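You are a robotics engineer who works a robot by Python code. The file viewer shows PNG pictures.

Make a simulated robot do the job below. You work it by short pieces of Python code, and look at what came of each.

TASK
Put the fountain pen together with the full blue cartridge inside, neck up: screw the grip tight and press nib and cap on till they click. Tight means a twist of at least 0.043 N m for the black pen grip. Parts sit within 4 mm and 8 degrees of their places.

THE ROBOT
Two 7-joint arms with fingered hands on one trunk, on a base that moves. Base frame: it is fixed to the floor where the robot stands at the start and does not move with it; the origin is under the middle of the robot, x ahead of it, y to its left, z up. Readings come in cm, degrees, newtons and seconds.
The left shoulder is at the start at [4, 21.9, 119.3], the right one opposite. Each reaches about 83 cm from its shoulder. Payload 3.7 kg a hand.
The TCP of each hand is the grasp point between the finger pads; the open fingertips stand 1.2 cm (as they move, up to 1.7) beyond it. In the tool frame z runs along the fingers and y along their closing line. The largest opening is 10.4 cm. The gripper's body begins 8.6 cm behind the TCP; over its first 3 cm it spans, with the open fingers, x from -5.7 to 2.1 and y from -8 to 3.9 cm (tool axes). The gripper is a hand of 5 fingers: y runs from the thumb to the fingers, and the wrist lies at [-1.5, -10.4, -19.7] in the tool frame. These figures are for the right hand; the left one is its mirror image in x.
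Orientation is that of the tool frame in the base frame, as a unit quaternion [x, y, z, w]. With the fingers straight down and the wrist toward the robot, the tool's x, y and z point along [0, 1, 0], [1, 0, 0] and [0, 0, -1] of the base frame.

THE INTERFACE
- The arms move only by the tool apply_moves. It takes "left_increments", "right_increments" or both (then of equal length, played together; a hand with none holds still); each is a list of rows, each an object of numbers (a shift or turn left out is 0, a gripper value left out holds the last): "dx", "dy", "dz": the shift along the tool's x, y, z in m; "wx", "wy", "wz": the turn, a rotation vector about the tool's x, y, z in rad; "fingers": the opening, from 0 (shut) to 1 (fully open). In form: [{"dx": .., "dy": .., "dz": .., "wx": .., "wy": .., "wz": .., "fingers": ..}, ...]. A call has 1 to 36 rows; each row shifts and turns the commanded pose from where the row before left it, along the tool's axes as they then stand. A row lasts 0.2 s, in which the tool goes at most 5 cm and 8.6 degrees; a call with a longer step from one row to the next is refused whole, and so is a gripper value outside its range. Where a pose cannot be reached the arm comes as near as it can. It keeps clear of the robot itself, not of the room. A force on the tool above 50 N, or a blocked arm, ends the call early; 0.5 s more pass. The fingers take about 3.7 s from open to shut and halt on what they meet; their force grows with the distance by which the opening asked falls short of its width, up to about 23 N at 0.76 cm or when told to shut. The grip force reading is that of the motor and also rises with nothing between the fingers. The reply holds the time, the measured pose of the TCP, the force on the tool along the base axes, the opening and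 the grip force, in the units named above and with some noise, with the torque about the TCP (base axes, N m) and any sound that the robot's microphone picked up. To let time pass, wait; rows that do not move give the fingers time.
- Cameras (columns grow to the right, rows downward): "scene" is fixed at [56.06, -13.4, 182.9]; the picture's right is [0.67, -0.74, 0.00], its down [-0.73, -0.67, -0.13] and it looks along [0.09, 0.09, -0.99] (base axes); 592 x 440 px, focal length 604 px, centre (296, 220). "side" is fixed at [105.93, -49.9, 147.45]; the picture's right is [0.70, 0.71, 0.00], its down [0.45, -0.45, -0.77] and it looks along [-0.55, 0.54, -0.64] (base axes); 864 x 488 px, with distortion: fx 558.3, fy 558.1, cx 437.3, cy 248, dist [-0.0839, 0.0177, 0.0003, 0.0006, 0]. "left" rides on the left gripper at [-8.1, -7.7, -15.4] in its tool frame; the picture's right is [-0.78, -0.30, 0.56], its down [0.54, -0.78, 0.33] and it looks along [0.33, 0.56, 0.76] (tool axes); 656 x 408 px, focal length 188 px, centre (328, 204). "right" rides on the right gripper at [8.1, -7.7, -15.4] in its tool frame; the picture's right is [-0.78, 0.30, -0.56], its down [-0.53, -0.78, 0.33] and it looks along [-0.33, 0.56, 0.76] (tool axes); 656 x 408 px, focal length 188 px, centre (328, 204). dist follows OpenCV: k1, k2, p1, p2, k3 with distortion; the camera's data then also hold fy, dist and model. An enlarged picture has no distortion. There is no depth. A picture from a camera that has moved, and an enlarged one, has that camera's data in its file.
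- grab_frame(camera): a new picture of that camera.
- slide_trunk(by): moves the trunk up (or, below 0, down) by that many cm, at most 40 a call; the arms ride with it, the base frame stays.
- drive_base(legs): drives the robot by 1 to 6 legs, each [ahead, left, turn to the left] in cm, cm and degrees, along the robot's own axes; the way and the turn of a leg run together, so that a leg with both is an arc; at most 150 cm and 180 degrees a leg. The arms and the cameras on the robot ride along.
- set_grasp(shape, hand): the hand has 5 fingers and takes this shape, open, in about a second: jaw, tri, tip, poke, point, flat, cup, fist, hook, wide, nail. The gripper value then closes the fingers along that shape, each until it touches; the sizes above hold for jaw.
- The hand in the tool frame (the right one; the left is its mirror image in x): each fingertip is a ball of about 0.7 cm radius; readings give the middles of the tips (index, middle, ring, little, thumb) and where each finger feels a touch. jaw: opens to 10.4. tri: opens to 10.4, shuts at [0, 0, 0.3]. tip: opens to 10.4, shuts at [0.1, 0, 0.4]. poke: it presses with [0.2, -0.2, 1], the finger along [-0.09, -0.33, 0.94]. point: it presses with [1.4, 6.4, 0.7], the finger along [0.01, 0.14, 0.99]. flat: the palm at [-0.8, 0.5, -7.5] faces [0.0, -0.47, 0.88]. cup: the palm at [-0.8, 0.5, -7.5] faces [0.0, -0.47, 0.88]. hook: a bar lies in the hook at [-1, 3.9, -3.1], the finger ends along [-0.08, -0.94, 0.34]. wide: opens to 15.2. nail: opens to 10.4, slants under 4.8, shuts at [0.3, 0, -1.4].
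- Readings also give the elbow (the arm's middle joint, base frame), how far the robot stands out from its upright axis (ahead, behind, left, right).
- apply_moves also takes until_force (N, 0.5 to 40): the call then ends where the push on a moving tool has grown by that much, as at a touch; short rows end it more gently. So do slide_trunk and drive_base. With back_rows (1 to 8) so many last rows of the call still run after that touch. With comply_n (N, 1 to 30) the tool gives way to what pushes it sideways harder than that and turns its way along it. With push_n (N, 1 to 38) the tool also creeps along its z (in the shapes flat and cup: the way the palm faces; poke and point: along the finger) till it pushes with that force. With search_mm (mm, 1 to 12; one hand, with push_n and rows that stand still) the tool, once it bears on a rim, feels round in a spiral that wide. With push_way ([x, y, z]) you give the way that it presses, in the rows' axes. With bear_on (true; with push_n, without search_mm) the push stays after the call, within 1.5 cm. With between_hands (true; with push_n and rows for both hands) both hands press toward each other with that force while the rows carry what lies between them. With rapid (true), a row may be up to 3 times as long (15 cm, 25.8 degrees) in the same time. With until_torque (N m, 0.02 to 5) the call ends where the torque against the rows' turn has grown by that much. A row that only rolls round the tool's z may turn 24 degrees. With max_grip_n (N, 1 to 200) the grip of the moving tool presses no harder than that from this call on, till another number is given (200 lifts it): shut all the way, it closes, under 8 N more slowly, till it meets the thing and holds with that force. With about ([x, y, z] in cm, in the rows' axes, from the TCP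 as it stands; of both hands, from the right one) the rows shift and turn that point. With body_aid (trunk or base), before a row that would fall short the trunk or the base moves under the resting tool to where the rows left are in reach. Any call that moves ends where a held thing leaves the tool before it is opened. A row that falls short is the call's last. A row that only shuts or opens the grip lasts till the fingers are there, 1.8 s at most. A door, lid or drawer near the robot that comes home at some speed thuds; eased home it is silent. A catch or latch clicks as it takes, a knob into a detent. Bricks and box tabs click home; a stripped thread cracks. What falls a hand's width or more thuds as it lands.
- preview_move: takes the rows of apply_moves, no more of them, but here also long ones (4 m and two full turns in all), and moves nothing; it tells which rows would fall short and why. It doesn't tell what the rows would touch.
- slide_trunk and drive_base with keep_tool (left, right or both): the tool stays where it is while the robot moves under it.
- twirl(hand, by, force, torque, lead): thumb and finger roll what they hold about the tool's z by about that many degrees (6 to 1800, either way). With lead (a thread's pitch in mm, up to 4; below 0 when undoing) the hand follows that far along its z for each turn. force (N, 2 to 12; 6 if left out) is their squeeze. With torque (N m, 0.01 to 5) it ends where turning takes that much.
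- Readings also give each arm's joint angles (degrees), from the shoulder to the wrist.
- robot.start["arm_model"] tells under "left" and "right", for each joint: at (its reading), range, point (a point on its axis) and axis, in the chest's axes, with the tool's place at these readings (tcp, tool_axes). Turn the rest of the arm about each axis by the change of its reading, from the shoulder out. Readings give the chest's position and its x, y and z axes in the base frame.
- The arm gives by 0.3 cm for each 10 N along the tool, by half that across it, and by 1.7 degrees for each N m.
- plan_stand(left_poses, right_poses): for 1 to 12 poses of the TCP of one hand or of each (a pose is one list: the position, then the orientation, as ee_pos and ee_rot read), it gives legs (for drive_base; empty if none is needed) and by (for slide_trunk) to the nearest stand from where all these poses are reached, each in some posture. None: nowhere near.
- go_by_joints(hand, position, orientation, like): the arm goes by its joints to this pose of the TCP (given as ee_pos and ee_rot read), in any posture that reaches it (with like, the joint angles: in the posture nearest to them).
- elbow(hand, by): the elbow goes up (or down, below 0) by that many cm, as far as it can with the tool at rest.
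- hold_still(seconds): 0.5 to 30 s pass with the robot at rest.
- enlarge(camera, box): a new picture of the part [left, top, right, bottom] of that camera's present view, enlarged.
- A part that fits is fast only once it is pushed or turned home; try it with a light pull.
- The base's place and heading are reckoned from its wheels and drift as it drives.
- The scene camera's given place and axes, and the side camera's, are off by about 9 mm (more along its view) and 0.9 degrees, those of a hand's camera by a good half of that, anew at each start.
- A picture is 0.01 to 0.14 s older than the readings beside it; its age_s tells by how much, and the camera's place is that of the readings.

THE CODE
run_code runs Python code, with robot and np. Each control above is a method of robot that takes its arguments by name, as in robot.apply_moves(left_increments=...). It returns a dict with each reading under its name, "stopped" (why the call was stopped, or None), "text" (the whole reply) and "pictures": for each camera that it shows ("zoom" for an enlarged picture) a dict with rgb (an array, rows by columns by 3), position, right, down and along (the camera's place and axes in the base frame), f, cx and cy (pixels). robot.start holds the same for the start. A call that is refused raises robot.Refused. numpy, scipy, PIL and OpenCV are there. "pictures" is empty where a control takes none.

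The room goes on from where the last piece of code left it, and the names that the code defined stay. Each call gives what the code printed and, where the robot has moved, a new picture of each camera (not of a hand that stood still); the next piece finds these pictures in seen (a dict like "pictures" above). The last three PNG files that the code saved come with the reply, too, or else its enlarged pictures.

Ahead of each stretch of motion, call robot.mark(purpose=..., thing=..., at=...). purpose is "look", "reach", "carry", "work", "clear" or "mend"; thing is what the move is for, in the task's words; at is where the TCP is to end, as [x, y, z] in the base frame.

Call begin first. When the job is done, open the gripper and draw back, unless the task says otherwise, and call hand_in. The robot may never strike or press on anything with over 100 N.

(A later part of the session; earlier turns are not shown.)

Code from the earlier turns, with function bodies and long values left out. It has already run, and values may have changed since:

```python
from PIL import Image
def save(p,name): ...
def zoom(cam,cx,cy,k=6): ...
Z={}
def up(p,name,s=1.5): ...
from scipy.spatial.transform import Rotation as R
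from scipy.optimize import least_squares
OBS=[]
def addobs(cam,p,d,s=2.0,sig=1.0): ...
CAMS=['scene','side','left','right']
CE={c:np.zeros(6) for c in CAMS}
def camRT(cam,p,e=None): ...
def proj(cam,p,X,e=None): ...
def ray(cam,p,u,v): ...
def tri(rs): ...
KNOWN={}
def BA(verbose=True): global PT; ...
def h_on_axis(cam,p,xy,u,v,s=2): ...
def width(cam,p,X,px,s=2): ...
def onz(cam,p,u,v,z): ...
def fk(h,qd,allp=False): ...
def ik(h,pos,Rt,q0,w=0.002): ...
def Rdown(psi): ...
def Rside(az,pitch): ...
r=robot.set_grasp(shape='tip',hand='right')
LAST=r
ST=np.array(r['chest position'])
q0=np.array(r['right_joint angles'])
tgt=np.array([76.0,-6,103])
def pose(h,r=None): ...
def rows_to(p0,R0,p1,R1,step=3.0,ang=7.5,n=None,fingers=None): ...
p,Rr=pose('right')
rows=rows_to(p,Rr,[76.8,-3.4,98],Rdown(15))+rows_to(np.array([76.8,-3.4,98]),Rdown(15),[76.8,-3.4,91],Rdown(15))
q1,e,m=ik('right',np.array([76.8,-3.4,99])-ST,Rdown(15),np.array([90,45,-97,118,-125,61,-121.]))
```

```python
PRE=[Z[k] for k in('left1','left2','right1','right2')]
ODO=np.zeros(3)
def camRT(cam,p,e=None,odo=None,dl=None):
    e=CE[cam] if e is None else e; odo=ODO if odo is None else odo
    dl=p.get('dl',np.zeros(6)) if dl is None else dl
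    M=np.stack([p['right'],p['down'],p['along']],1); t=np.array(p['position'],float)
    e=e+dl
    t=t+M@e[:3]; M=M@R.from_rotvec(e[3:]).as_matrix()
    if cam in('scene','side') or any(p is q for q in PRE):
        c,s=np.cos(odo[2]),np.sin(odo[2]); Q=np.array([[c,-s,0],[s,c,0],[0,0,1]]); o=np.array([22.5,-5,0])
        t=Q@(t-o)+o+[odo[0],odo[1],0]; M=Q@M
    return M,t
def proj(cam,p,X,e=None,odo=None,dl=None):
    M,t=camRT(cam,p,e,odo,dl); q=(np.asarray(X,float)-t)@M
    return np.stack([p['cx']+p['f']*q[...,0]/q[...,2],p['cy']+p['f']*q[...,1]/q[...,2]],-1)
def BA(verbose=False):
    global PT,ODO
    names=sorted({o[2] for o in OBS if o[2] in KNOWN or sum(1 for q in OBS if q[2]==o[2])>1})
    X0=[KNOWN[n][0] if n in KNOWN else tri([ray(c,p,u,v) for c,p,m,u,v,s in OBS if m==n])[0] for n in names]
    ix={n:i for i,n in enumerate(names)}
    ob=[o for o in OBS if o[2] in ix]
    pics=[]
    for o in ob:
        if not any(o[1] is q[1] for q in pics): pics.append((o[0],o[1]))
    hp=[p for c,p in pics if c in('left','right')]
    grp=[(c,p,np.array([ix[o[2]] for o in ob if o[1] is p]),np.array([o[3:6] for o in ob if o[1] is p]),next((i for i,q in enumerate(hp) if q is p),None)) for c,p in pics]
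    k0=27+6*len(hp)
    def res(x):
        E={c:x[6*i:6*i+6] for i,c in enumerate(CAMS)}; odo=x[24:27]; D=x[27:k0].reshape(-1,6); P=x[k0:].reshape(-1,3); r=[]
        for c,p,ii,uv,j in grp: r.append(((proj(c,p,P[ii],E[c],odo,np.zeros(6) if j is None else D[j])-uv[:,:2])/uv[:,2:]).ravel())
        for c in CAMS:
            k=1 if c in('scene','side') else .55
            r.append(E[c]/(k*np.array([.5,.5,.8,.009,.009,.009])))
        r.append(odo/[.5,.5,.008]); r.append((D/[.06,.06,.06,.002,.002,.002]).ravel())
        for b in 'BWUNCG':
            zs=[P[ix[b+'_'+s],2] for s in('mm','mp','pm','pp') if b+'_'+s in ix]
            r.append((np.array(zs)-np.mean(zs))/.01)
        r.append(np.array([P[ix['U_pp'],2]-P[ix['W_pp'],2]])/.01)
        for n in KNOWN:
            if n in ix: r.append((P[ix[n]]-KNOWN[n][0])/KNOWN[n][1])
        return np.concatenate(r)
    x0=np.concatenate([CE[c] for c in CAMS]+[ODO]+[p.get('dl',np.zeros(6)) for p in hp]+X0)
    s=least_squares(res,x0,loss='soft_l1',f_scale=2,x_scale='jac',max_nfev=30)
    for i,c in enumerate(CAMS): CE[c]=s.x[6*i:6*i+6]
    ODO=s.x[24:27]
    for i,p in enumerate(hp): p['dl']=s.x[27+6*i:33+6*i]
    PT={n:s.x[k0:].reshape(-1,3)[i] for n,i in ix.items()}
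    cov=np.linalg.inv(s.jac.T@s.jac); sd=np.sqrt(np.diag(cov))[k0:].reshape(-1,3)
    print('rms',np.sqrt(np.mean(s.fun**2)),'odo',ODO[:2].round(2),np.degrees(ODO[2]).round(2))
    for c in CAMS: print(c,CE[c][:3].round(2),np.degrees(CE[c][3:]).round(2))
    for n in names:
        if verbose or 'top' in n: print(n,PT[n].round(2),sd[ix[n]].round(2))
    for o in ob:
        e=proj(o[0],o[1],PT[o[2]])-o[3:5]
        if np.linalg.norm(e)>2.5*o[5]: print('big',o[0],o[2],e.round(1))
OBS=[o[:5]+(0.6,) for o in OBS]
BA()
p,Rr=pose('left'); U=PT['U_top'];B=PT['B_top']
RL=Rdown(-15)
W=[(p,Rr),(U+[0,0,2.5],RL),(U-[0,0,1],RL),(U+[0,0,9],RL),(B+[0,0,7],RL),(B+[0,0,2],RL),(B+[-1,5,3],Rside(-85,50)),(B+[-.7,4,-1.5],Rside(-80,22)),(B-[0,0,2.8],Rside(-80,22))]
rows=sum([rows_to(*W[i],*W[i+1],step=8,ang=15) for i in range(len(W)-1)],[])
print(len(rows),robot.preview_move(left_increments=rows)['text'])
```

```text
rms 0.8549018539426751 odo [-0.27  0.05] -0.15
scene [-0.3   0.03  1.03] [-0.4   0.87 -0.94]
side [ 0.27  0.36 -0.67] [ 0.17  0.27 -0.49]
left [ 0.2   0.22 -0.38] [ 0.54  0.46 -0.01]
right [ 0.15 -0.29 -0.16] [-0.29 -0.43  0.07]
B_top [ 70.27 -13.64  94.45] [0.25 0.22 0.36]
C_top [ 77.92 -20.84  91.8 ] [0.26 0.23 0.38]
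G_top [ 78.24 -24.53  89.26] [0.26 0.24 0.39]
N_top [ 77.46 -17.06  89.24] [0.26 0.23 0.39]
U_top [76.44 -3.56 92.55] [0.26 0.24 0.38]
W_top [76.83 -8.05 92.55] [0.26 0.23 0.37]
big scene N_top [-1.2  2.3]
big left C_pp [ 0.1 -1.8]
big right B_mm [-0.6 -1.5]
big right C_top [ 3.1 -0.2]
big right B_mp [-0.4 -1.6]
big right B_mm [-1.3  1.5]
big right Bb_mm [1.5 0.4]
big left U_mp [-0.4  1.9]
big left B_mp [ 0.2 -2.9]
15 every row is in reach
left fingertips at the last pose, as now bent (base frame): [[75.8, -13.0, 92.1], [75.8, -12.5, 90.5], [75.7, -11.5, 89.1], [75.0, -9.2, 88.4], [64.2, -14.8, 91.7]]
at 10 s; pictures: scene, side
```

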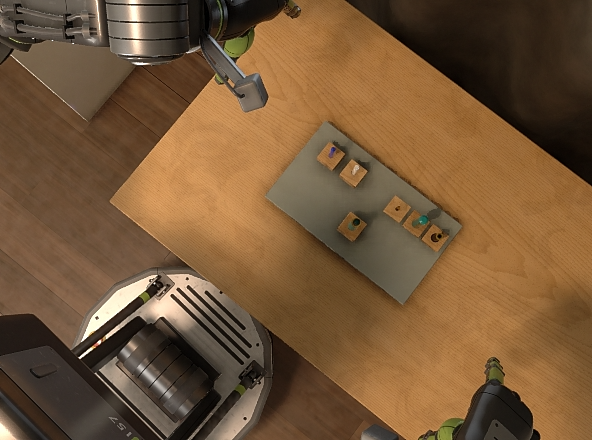

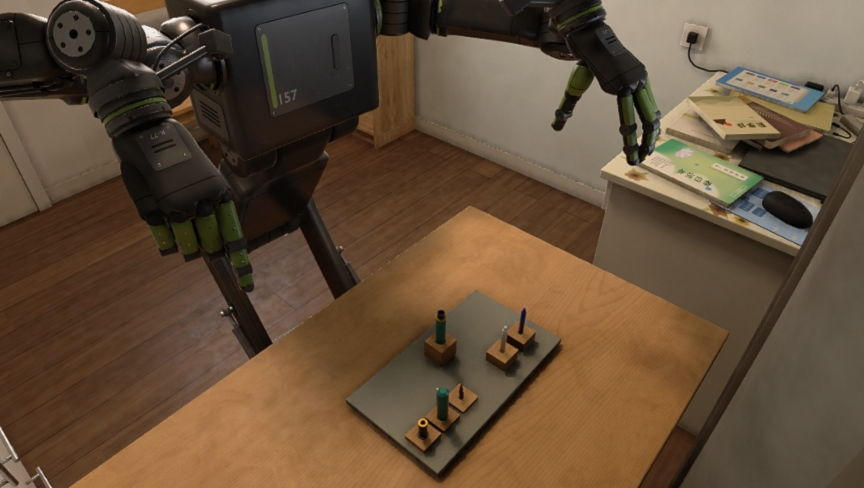

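```python
def brief(r,h):
    print('stopped:',r['stopped'],'| t',r['t'])
    for k in('ee_pos','ee_rot','force','moment','opening','finger_force','joint angles'): print(' ',h,k,r.get(h+'_'+k))
    ft=r[h+'_fingertips']; print('  index,thumb',ft[0],ft[4])
    for l in r['text'].split('\n'):
        k=l.split(':')[0]
        if k not in robot.start: print('  *',l)
def go(h,W,step=3.0,ang=7.5,start=None,**kw):
    """W: list of (pos,R[,fingers[,step]])"""
    global LAST
    p,Rr=pose(h) if start is None else start
    rows=[]
    for w in W:
        rows+=rows_to(p,Rr,np.array(w[0],float),w[1],step=w[3] if len(w)>3 else step,ang=ang,fingers=w[2] if len(w)>2 else None); p,Rr=np.array(w[0],float),w[1]
    LAST=robot.apply_moves(**{h+'_increments':rows},**kw); brief(LAST,h); return LAST
robot.mark(purpose='reach',thing='blue cartridge',at=(U-[0,0,1]).round(1).tolist())
LAST=robot.set_grasp(shape='tip',hand='left')
r=go('left',[(U+[0,1,6],RL,0.22,2.2),(U+[0,0,1.8],RL,0.22,1.2)])
g=robot.grab_frame(camera='left'); print(g.keys())
```

```text
stopped: None | t 14.9
  left ee_pos [76.28, -3.37, 94.44]
  left ee_rot [0.793, 0.609, 0.0, -0.003]
  left force [-0.5, 0.8, 0.4]
  left moment [0.0, 0.02, 0.04]
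  left opening 2.28
  left finger_force 0.1
  left joint angles [66.0, 21.2, -68.0, 96.9, 39.5, -81.9, 52.0]
  index,thumb [0.04, 1.8, 0.36] [-0.01, -1.96, 0.28]
  * left joints allow a turn about the tool's z of: [120.0, -130.0]
dict_keys(['stopped', 'text', 'taken', 'pictures'])
at 15 s; pictures: scene, left, side
```

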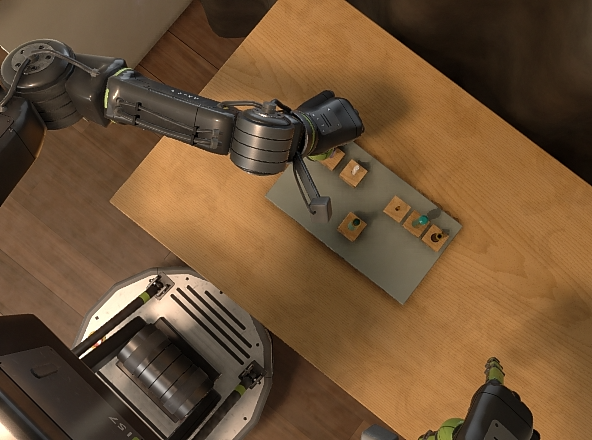

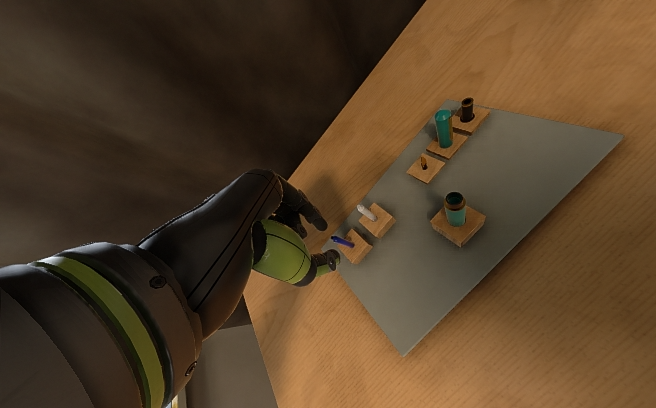

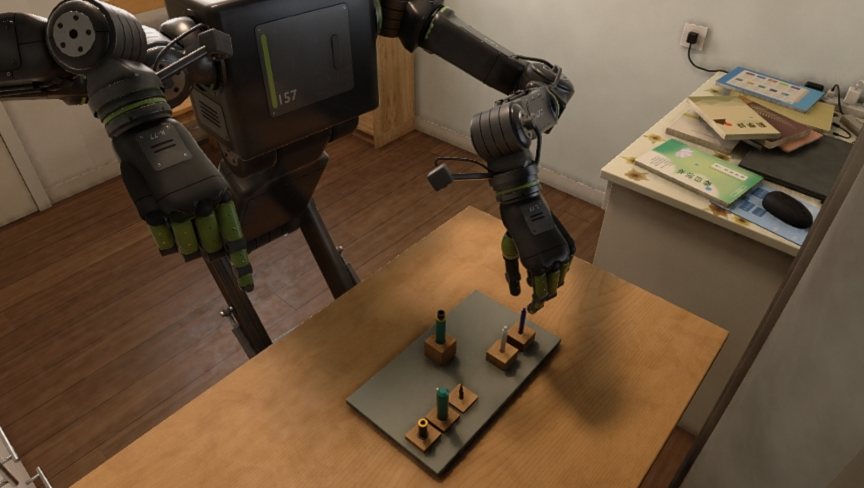

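```python
from PIL import ImageDraw
import cv2
def full(cam):
    return robot.grab_frame(camera=cam)['pictures'][cam]
def zoom_at(cam,X,k=6):
    p=full(cam); uv=proj(cam,p,X)
    if cam=='side':
        xy=(uv-[p['cx'],p['cy']])/p['f']; r2=xy@xy; uv=xy*(1-0.0839*r2+0.0177*r2*r2)*p['f']+[p['cx'],p['cy']]
    return zoom(cam,float(uv[0]),float(uv[1]),k)
def tips(h,r=None):
    r=LAST if r is None else r
    p,Rr=pose(h,r); return np.array(r[h+'_fingertips'])@Rr.T+p
def overlay(cam,p,name,balls=(),pts=(),lines=(),s=2):
    im=Image.fromarray(p['rgb']); im=im.resize((int(im.width*s),int(im.height*s)),Image.LANCZOS)
    im=Image.fromarray((255*(np.asarray(im)/255.)**0.7).astype(np.uint8)); d=ImageDraw.Draw(im)
    M,t=camRT(cam,p)
    for X,rad in balls:
        v=(X-t)/np.linalg.norm(X-t); a=np.cross(v,[0.1,0.2,1]);a/=np.linalg.norm(a);b=np.cross(v,a)
        for th in np.linspace(0,2*np.pi,40):
            u=proj(cam,p,X+rad*(a*np.cos(th)+b*np.sin(th)))*s; d.ellipse([u[0]-1,u[1]-1,u[0]+1,u[1]+1],fill=(255,0,0))
    for X in pts:
        u=proj(cam,p,X)*s; d.ellipse([u[0]-2,u[1]-2,u[0]+2,u[1]+2],fill=(0,255,255))
    for L in lines:
        u=proj(cam,p,np.array(L))*s; d.line([tuple(x) for x in u],fill=(255,0,255))
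    if name: im.save(name)
    return im
T=tips('left')
for c,n in(('side','a'),('left','b'),('right','c')):
    Z[c+'4']=zoom_at(c,U+[0,0,1.2]); overlay(c,Z[c+'4'],n+'.png',[(T[0],.7),(T[4],.7)],list(PT.values()))
print([full('left')['position'] for i in range(4)])
```

```text
[array([ 66.57,  -9.41, 110.01]), array([ 66.57,  -9.41, 110.01]), array([ 66.57,  -9.42, 110.01]), array([ 66.57,  -9.42, 110.01])]
at 19 s; pictures: a.png, b.png, c.png
```

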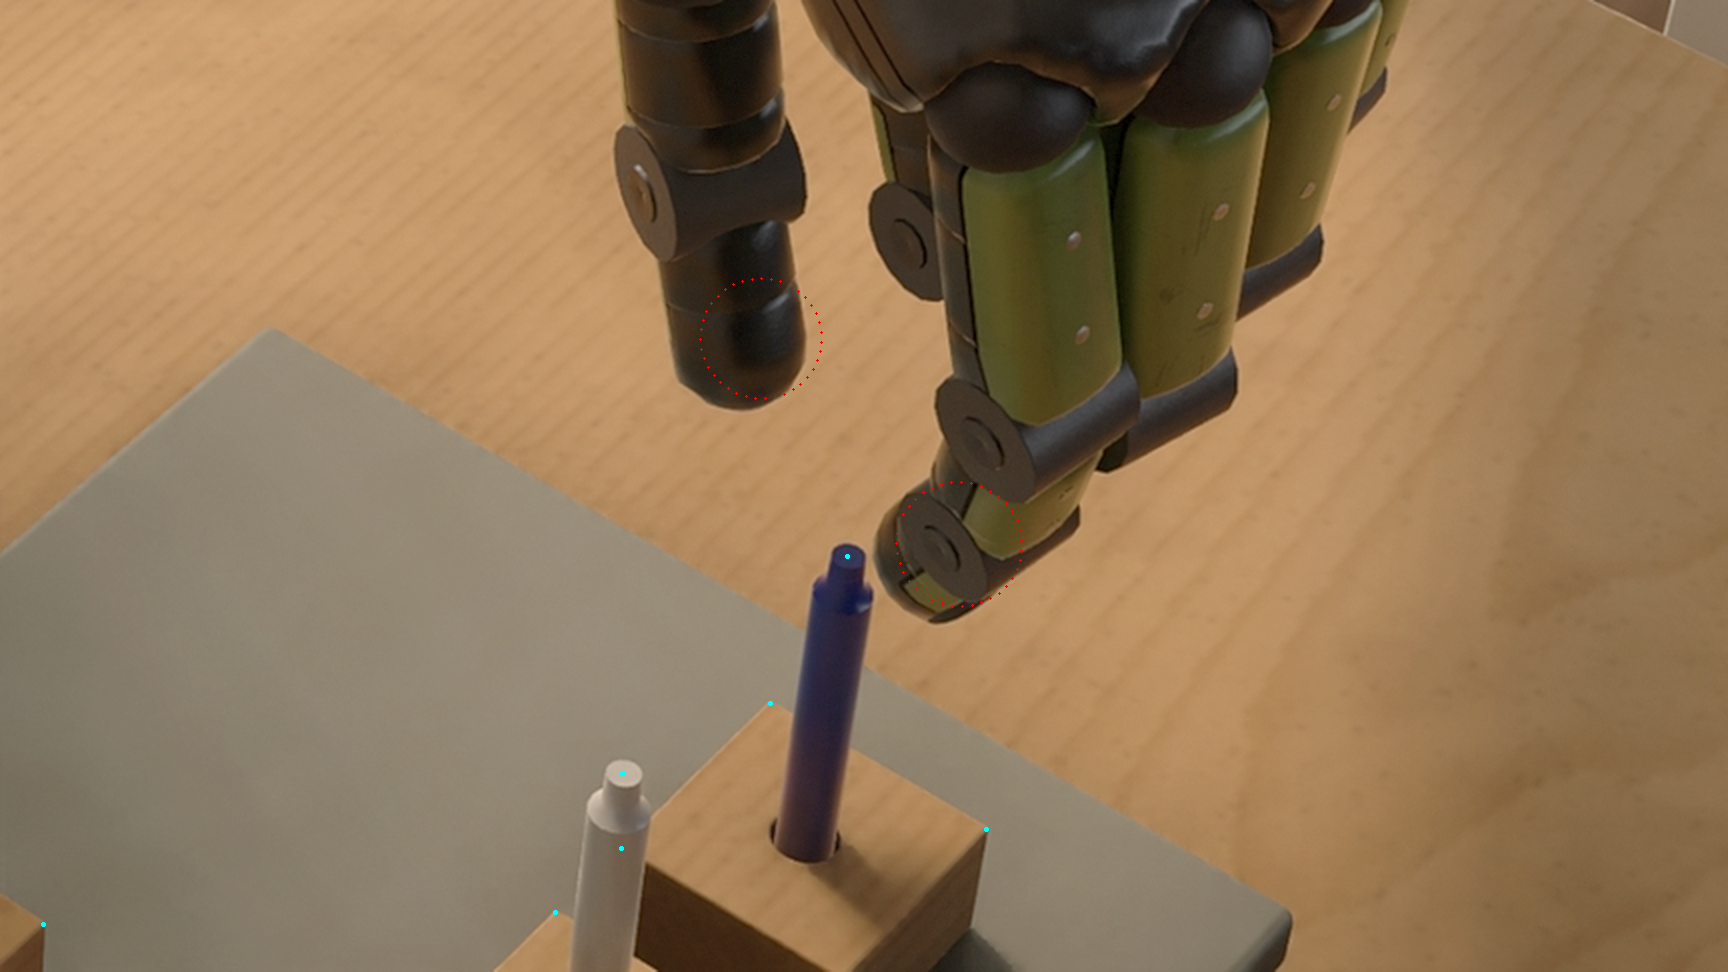

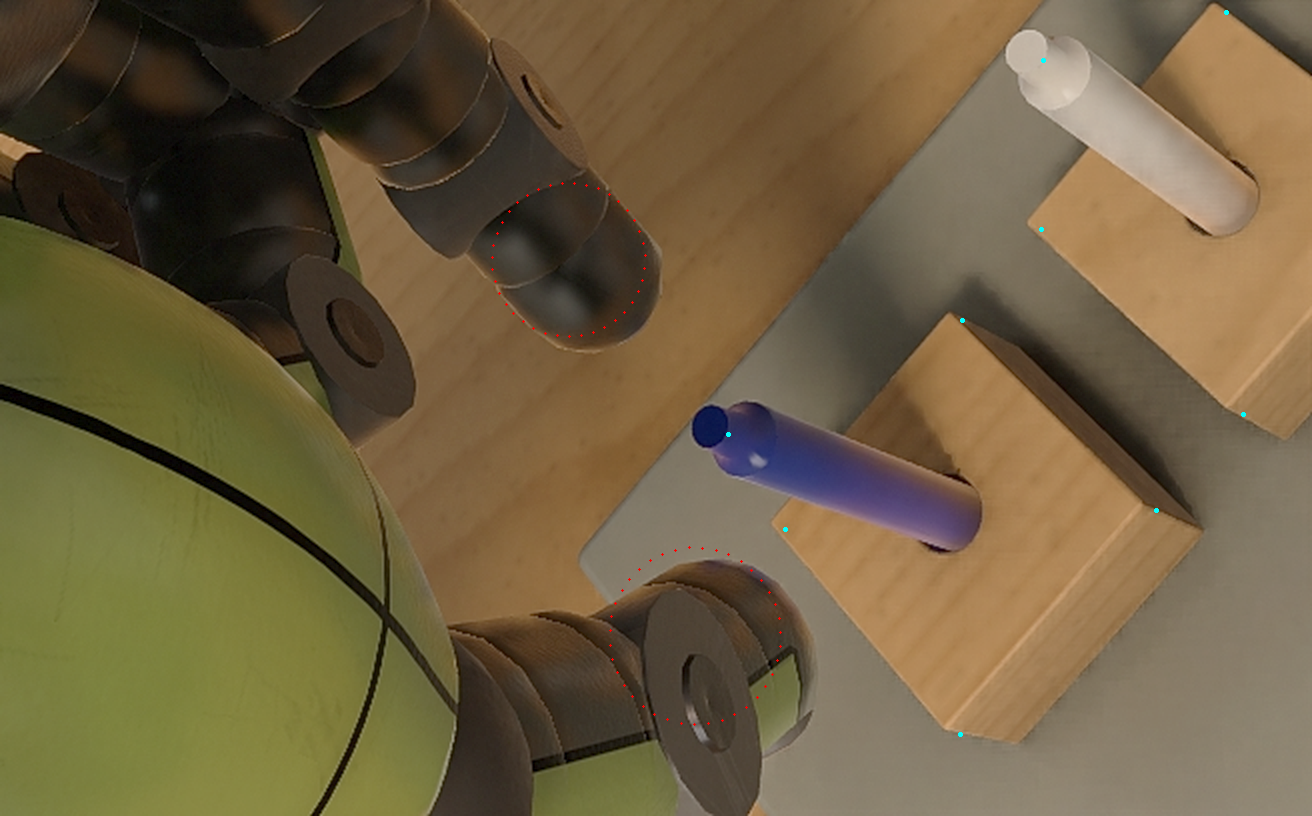

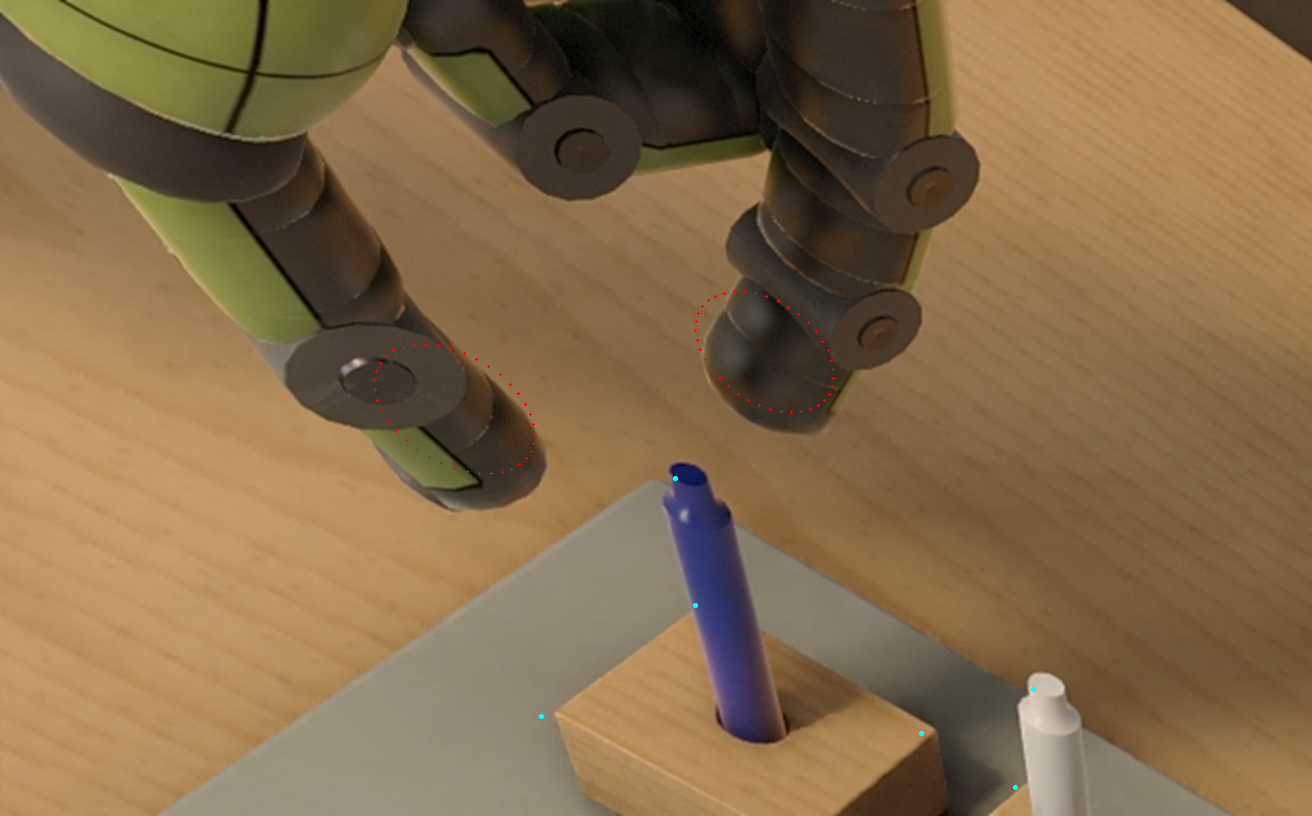

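```python
def localize(cam,p,d,s=2):
    X=np.array([PT[n] for n in d]); uv=np.array(list(d.values()))/s
    f=lambda x: np.concatenate([((proj(cam,p,X,dl=x)-uv)/.7).ravel(),x/[.15,.15,.15,.005,.005,.005]])
    o=least_squares(f,np.zeros(6),loss='soft_l1'); p['dl']=o.x; print(cam,'dl',o.x[:3].round(2),np.degrees(o.x[3:]).round(2),'res',np.abs(o.fun[:-6]*.7).max().round(1))
def T3(*a,s=2):
    return tri([ray(c,Z[c+k],u/s,v/s) for c,k,u,v in a])
dL=dict(U_pp=(772,521),U_pm=(950,312),U_mm=(1143,502),U_mp=(947,727),U_top=(710,426),W_pp=(1028,222),W_pm=(1213,4),W_mp=(1229,406),W_top=(1027,51))
dR=dict(U_mp=(555,713),U_pm=(934,729),U_top=(688,474),W_top=(1045,685))
localize('left',Z['left4'],dL);localize('right',Z['right4'],dR)
th=T3(('side','4',739,343),('left','4',727,650),('right','4',463,443)); ind=T3(('side','4',938,558),('left','4',582,271),('right','4',774,371))
print(th,th[0]-T[4]);print(ind,ind[0]-T[0])
p,Rr=pose('left')
pins=[T3(('side','4',938,548),('left','4',544,95),('right','4',878,333)),T3(('side','4',640,194),('left','4',711,703),('right','4',381,381)),T3(('side','4',978,442),('right','4',932,187))]
for a in pins: print(a,((a[0]-p)@Rr).round(2))
print('U in tool',((U-p)@Rr).round(2),'tips',((th[0]-p)@Rr).round(2),((ind[0]-p)@Rr).round(2))
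for a,(uv0,uv1) in zip(pins,[((980,600),(1080,530)),((668,262),(800,218)),((1025,502),(1135,430))]):
    e=proj('side',Z['side4'],a[0]+Rr[:,0])-proj('side',Z['side4'],a[0]); print('hinge dir px/cm',2*e.round(1),np.subtract(uv1,uv0))
```

```text
left dl [0.15 0.05 0.05] [-0.11  0.03  0.05] res 0.8
right dl [-0.04  0.02  0.02] [-0.08 -0.15 -0.05] res 0.3
(array([74.07822399, -2.95227907, 93.86594742]), [0.079, 0.051, 0.036]) [-0.3045649  -0.07968203 -0.30334919]
(array([77.84019669, -3.83943211, 93.78458169]), [0.04, 0.018, 0.034]) [-0.18783638 -0.04534307 -0.28700436]
(array([78.45486387, -4.93487132, 95.1312025 ]), [0.005, 0.017, 0.018]) [-0.95  2.5  -0.71]
(array([72.88267426, -3.50400391, 95.86871889]), [0.006, 0.02, 0.02]) [-1.   -3.25 -1.42]
(array([79.06058474, -5.46596739, 97.5702626 ]), [0.002, 0.002]) [-1.3   3.21 -3.15]
U in tool [-0.15  0.21  1.89] tips [-0.17 -2.23  0.58] [-0.05  1.63  0.65]
hinge dir px/cm [ 72.2 -31.4] [100 -70]
hinge dir px/cm [ 70.4 -28.2] [132 -44]
hinge dir px/cm [ 74.2 -31.8] [110 -72]
at 19 s; pictures: none, as the robot has not moved
```

```python
def rel(h,rows,**kw):
    global LAST
    LAST=robot.apply_moves(**{h+'_increments':rows},**kw); brief(LAST,h); return LAST
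def line(d,n,**k): return [dict(dx=float(d[0])/n/100,dy=float(d[1])/n/100,dz=float(d[2])/n/100,**k) for i in range(n)]
r=rel('left',line([-0.02,0.47,0.9],2)+line([0,0,1.7],3,fingers=0.16)+[{}])
T=tips('left')
for c,n in(('side','a'),('left','b'),('right','c')):
    Z[c+'5']=zoom_at(c,U+[0,0,-1.2]); overlay(c,Z[c+'5'],n+'.png',[],list(PT.values()))
```

```text
stopped: None | t 22.3
  left ee_pos [76.61, -3.66, 91.85]
  left ee_rot [0.793, 0.609, 0.0, -0.003]
  left force [0.7, 0.0, 1.6]
  left moment [-0.04, -0.01, -0.01]
  left opening 1.65
  left finger_force 0.0
  left joint angles [63.7, 20.7, -69.1, 94.7, 37.1, -78.8, 51.7]
  index,thumb [-0.03, 1.6, 0.36] [0.05, -1.54, 0.35]
  * left joints allow a turn about the tool's z of: [120.0, -120.0]
at 24 s; pictures: scene, left, side, a.png, b.png, c.png
```

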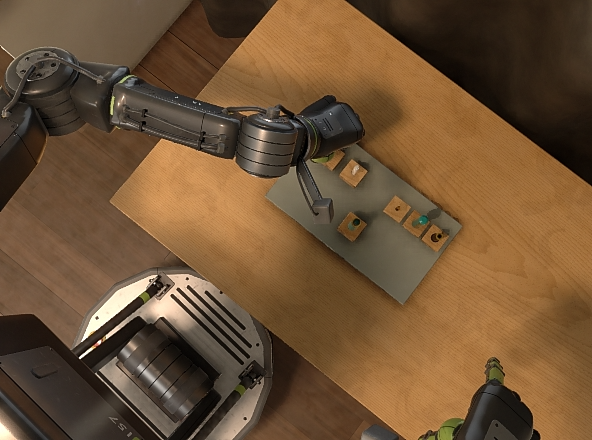

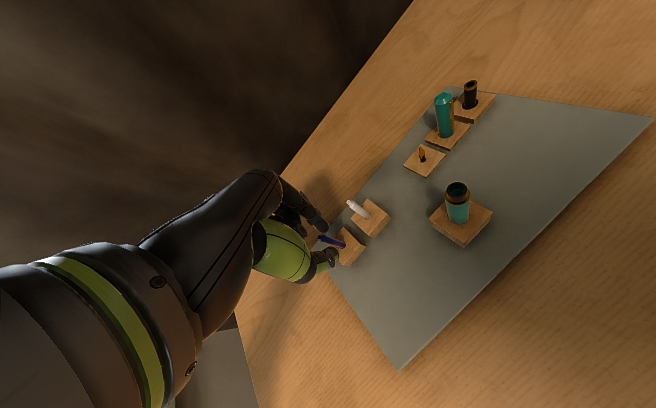

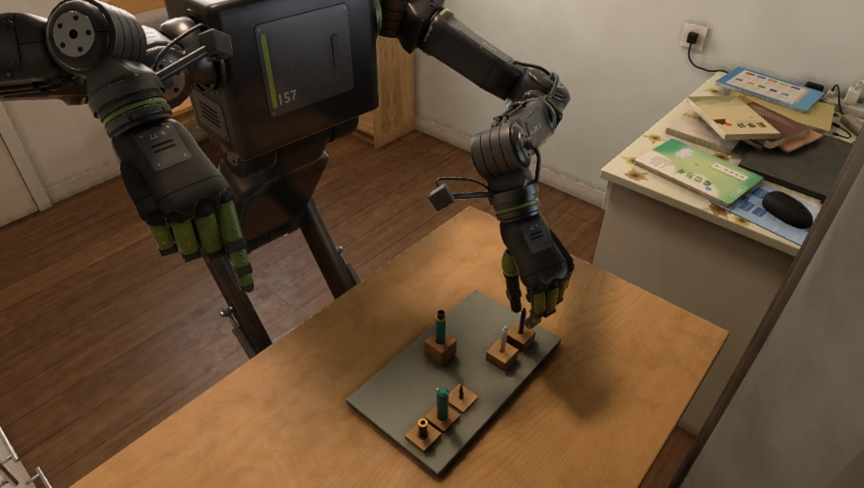

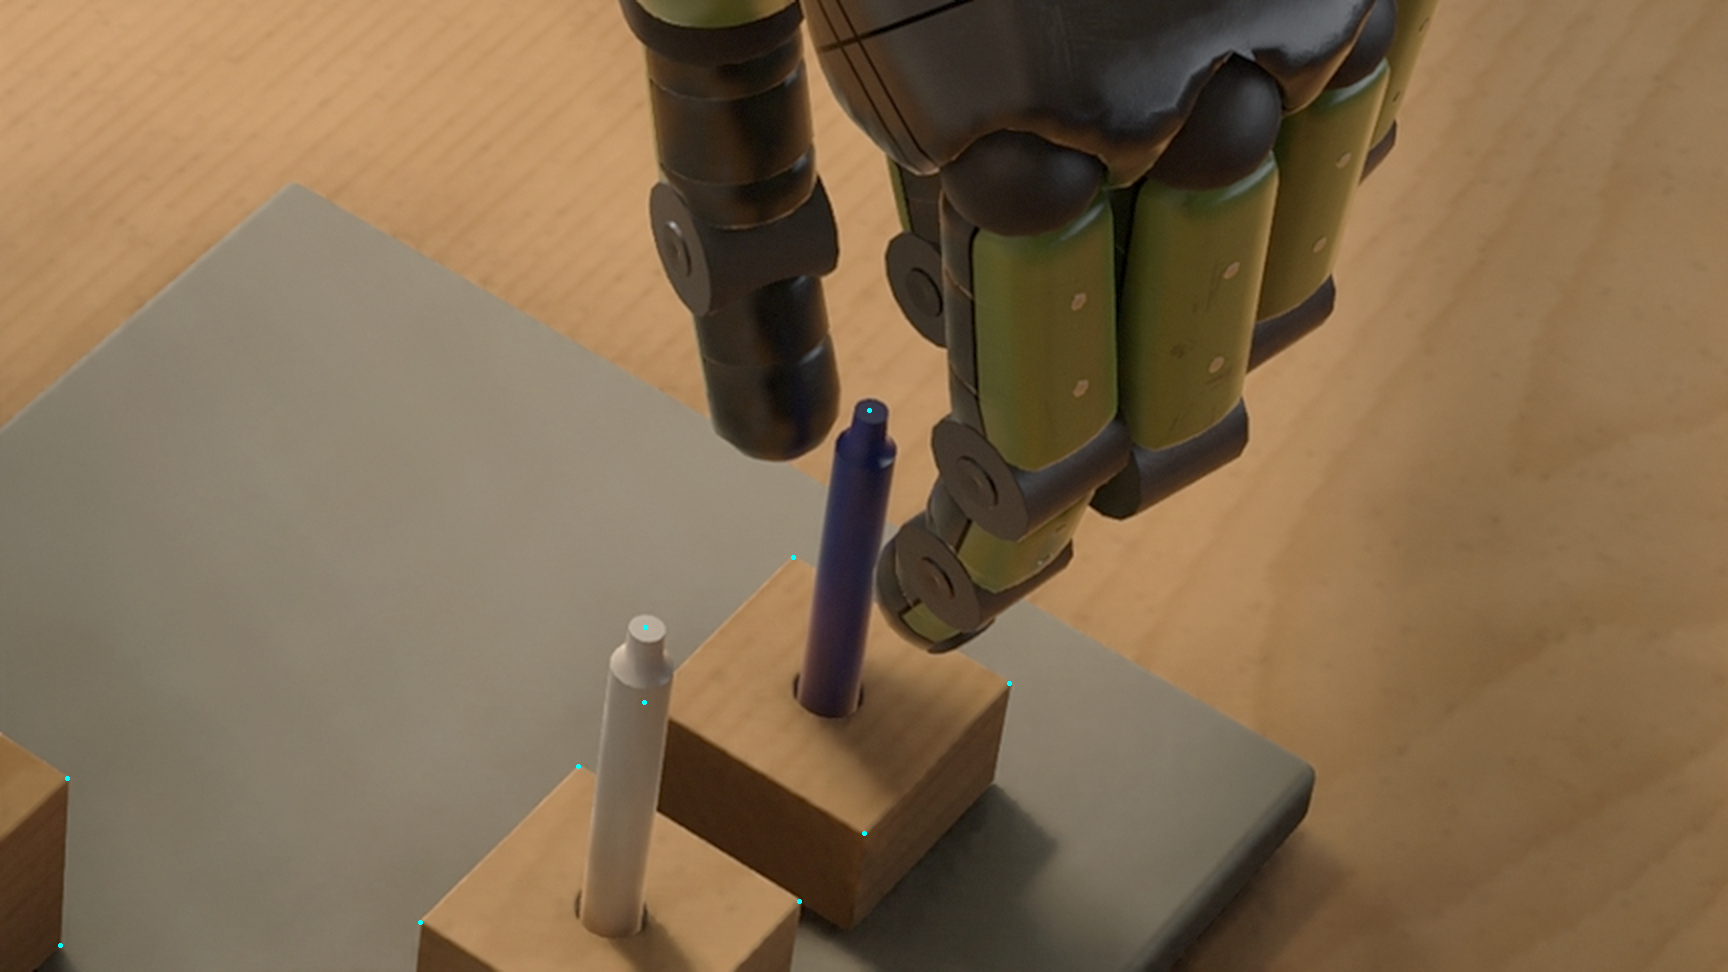

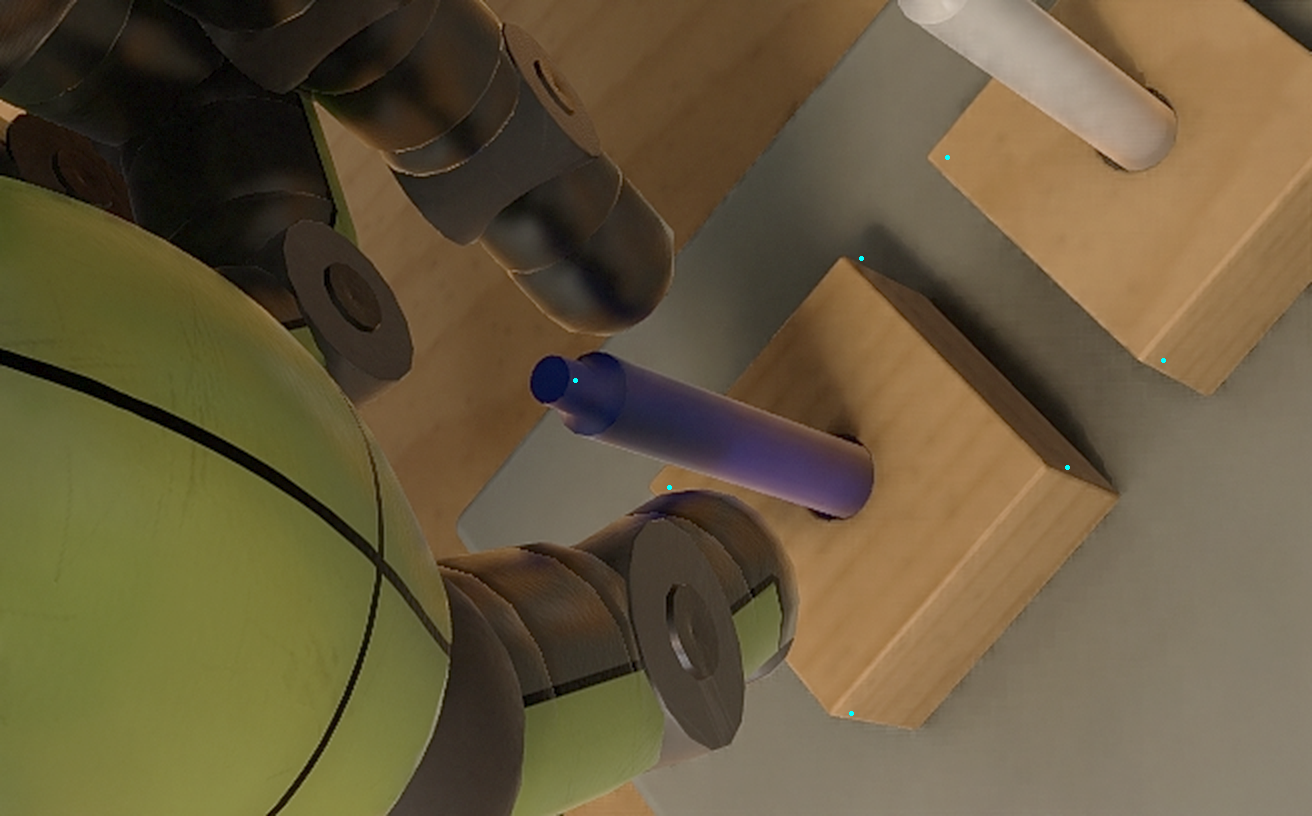

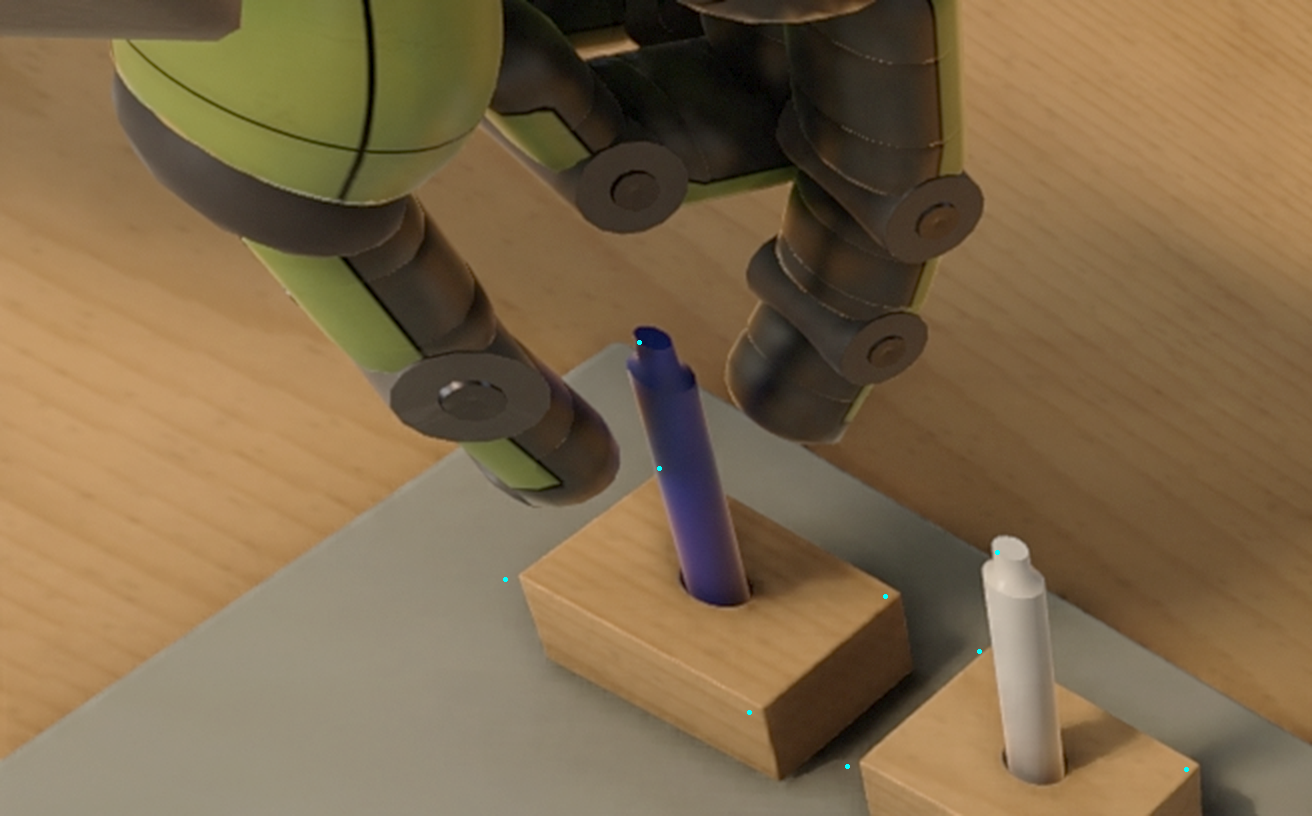

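```python
localize('left',Z['left5'],dict(U_pp=(650,488),U_pm=(843,257),U_mm=(1047,465),U_mp=(831,714),U_top=(549,380),W_pp=(928,157),W_mp=(1142,359)))
localize('right',Z['right5'],dict(U_mp=(519,576),U_pm=(899,592),U_mm=(763,708),U_top=(652,338),W_top=(1010,548),W_mp=(860,762),W_pm=(1199,765)))
th=T3(('side','5',773,394),('left','5',708,581),('right','5',537,440)); ind=T3(('side','5',940,588),('left','5',593,254),('right','5',795,381))
p,Rr=pose('left'); print(th,ind); print('U in tool',((U-p)@Rr).round(2),'tips',((th[0]-p)@Rr).round(2),((ind[0]-p)@Rr).round(2))
```

```text
left dl [0.24 0.02 0.05] [ 0.01 -0.06  0.12] res 0.7
right dl [-0.07 -0.02  0.04] [-0.14 -0.17 -0.03] res 0.5
(array([74.78129423, -3.1747706 , 91.31147115]), [0.043, 0.076, 0.047]) (array([78.05311035, -4.00698163, 91.1589564 ]), [0.034, 0.051, 0.071])
U in tool [ 0.05 -0.19 -0.7 ] tips [-0.01 -1.89  0.55] [0.03 1.49 0.68]
at 24 s; pictures: none, as the robot has not moved
```

```python
r=rel('left',[dict(fingers=0),{},{}],max_grip_n=8)
PICK=pose('left')[0]
if 0.3<r['left_opening']<1.0:
    robot.mark(purpose='carry',thing='blue cartridge',at=(B+[0,0,1.6]).round(1).tolist())
    r=rel('left',line([0,0,-2.4],4)+line([0,0,-1.6],1))
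for c,n in(('side','a'),('left','b'),('right','c')):
    Z[c+'6']=zoom_at(c,U+[0,0,0.5]); overlay(c,Z[c+'6'],n+'.png',s=1.3)
```

```text
stopped: None | t 27.4
  left ee_pos [76.62, -3.66, 91.85]
  left ee_rot [0.793, 0.609, -0.001, -0.003]
  left force [-0.2, -0.8, -0.1]
  left moment [0.01, 0.01, 0.04]
  left opening 0.11
  left finger_force 8.2
  left joint angles [63.7, 20.7, -69.1, 94.7, 37.1, -78.8, 51.8]
  index,thumb [-0.14, 0.56, 0.37] [0.03, -1.15, 0.32]
  * left_mean force: [0.38, -0.12, 0.28]
  * left_touch: [[0.04, 0.19, 0.49], -, -, -, [0.16, -0.46, 0.28]]
  * right_mean force: [0.16, -0.12, 0.02]
  * left joints allow a turn about the tool's z of: [120.0, -120.0]
at 28 s; pictures: scene, left, side, a.png, b.png, c.png
```

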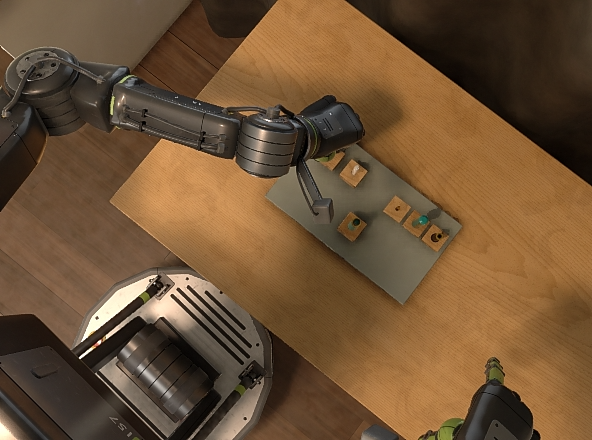

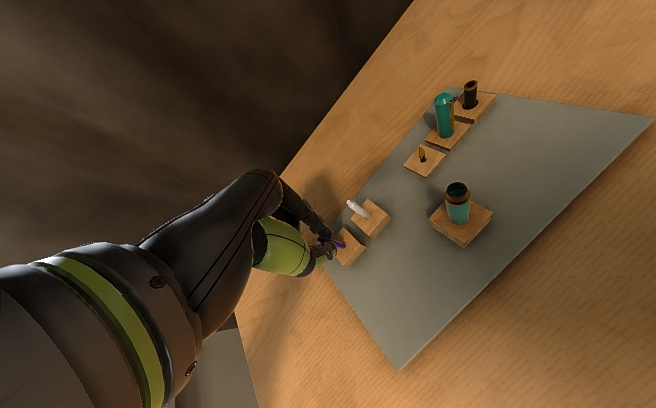

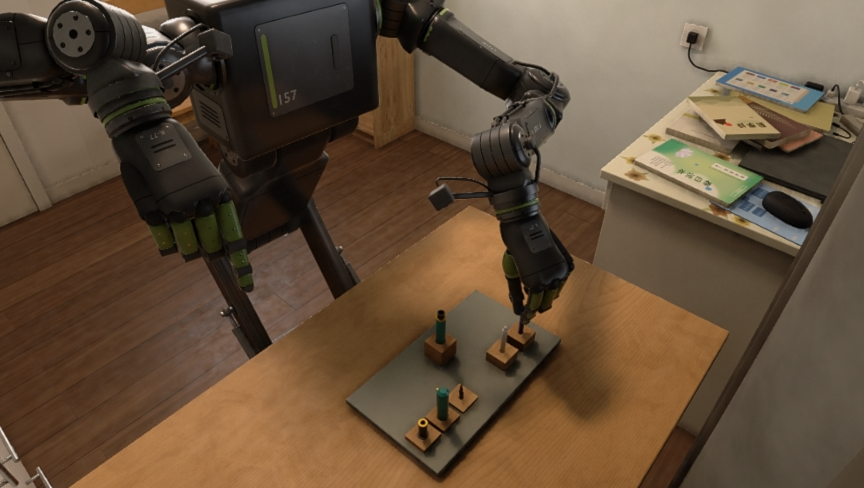

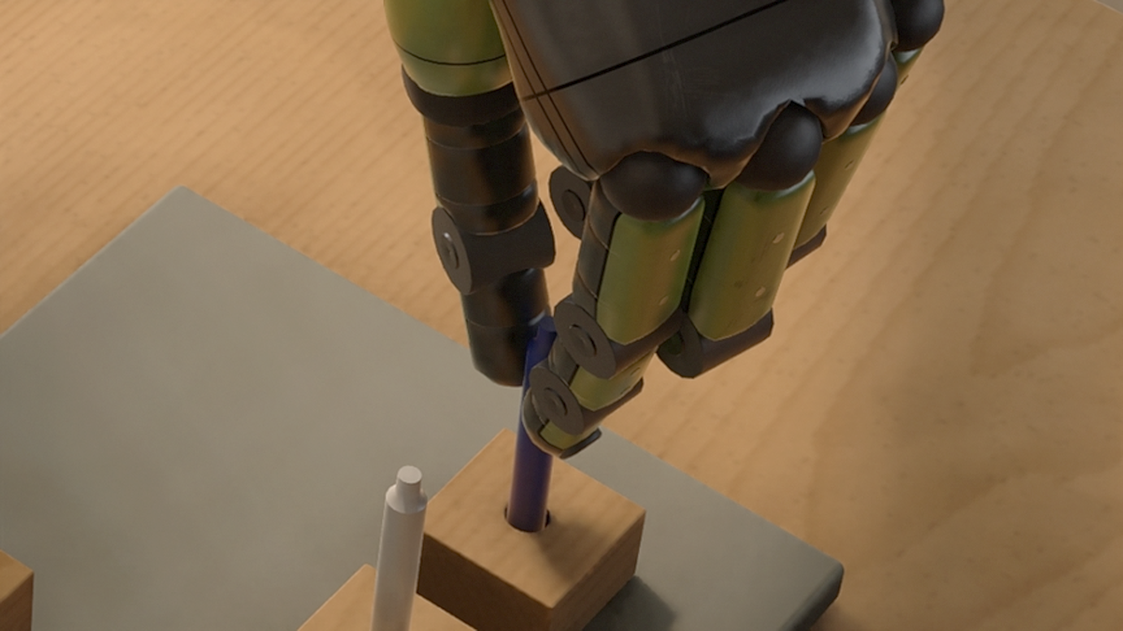

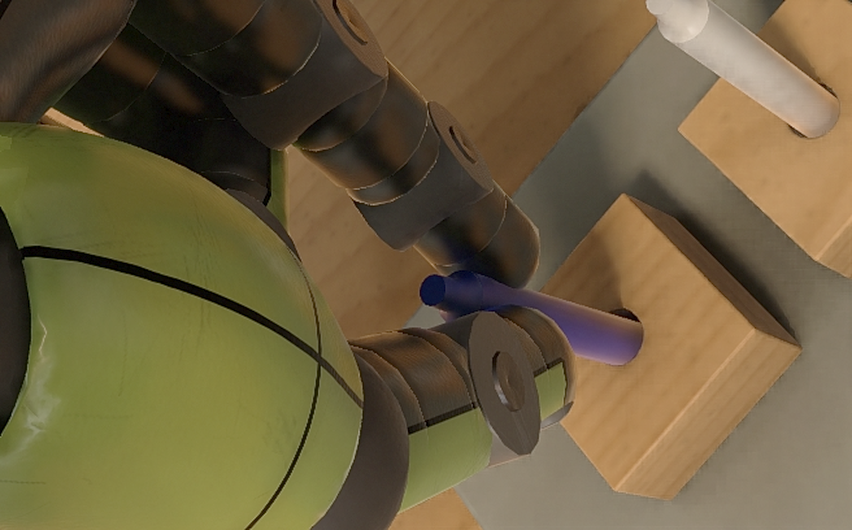

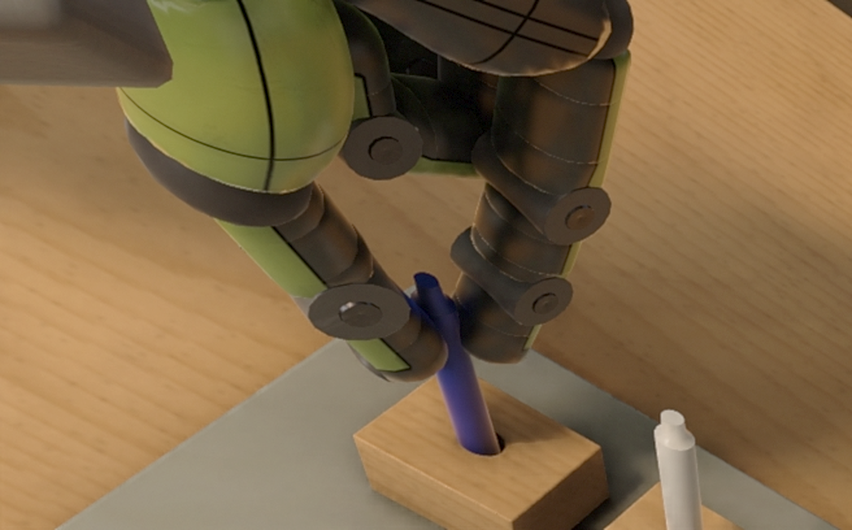

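```python
robot.mark(purpose='carry',thing='blue cartridge',at=(B+[0.2,0,1.7]).round(1).tolist())
p,Rr=pose('left'); d=B-U; d[2]=0
r=go('left',[(p+[0,0,2.2],Rr,None,0.6),(p+[0,0,6],Rr,None,1.9),(p+0.25*d+[0,0,9.3],Rr,None,2.2),(p+0.85*d+[0,0,9.9],Rr,None,2),(p+d+[0,0,9.5],Rr,None,0.9)])
for c,n in(('side','a'),('left','b'),('right','c')):
    Z[c+'7']=zoom_at(c,B+[0,0,1.0],5 if c!='side' else 6); overlay(c,Z[c+'7'],n+'.png',[],list(PT.values()))
```

```text
stopped: stopped in row 14 (left hand): the held thing left the tool; the commanded pose is now the measured one | t 31.2
  left ee_pos [71.21, -12.22, 101.79]
  left ee_rot [0.793, 0.61, 0.001, -0.003]
  left force [0.5, 0.1, 0.2]
  left moment [0.01, -0.01, 0.01]
  left opening 0.06
  left finger_force 8.4
  left joint angles [74.5, 7.6, -68.1, 98.0, 42.0, -95.7, 61.7]
  index,thumb [-0.34, 0.29, 0.41] [-0.12, -0.7, 0.19]
  * left joints allow a turn about the tool's z of: [140.0, -100.0]
  * heard: thud
  * stopped in row 14 (left hand): the held thing left the tool; the commanded pose is now the measured one
at 32 s; pictures: scene, left, side, a.png, b.png, c.png
```

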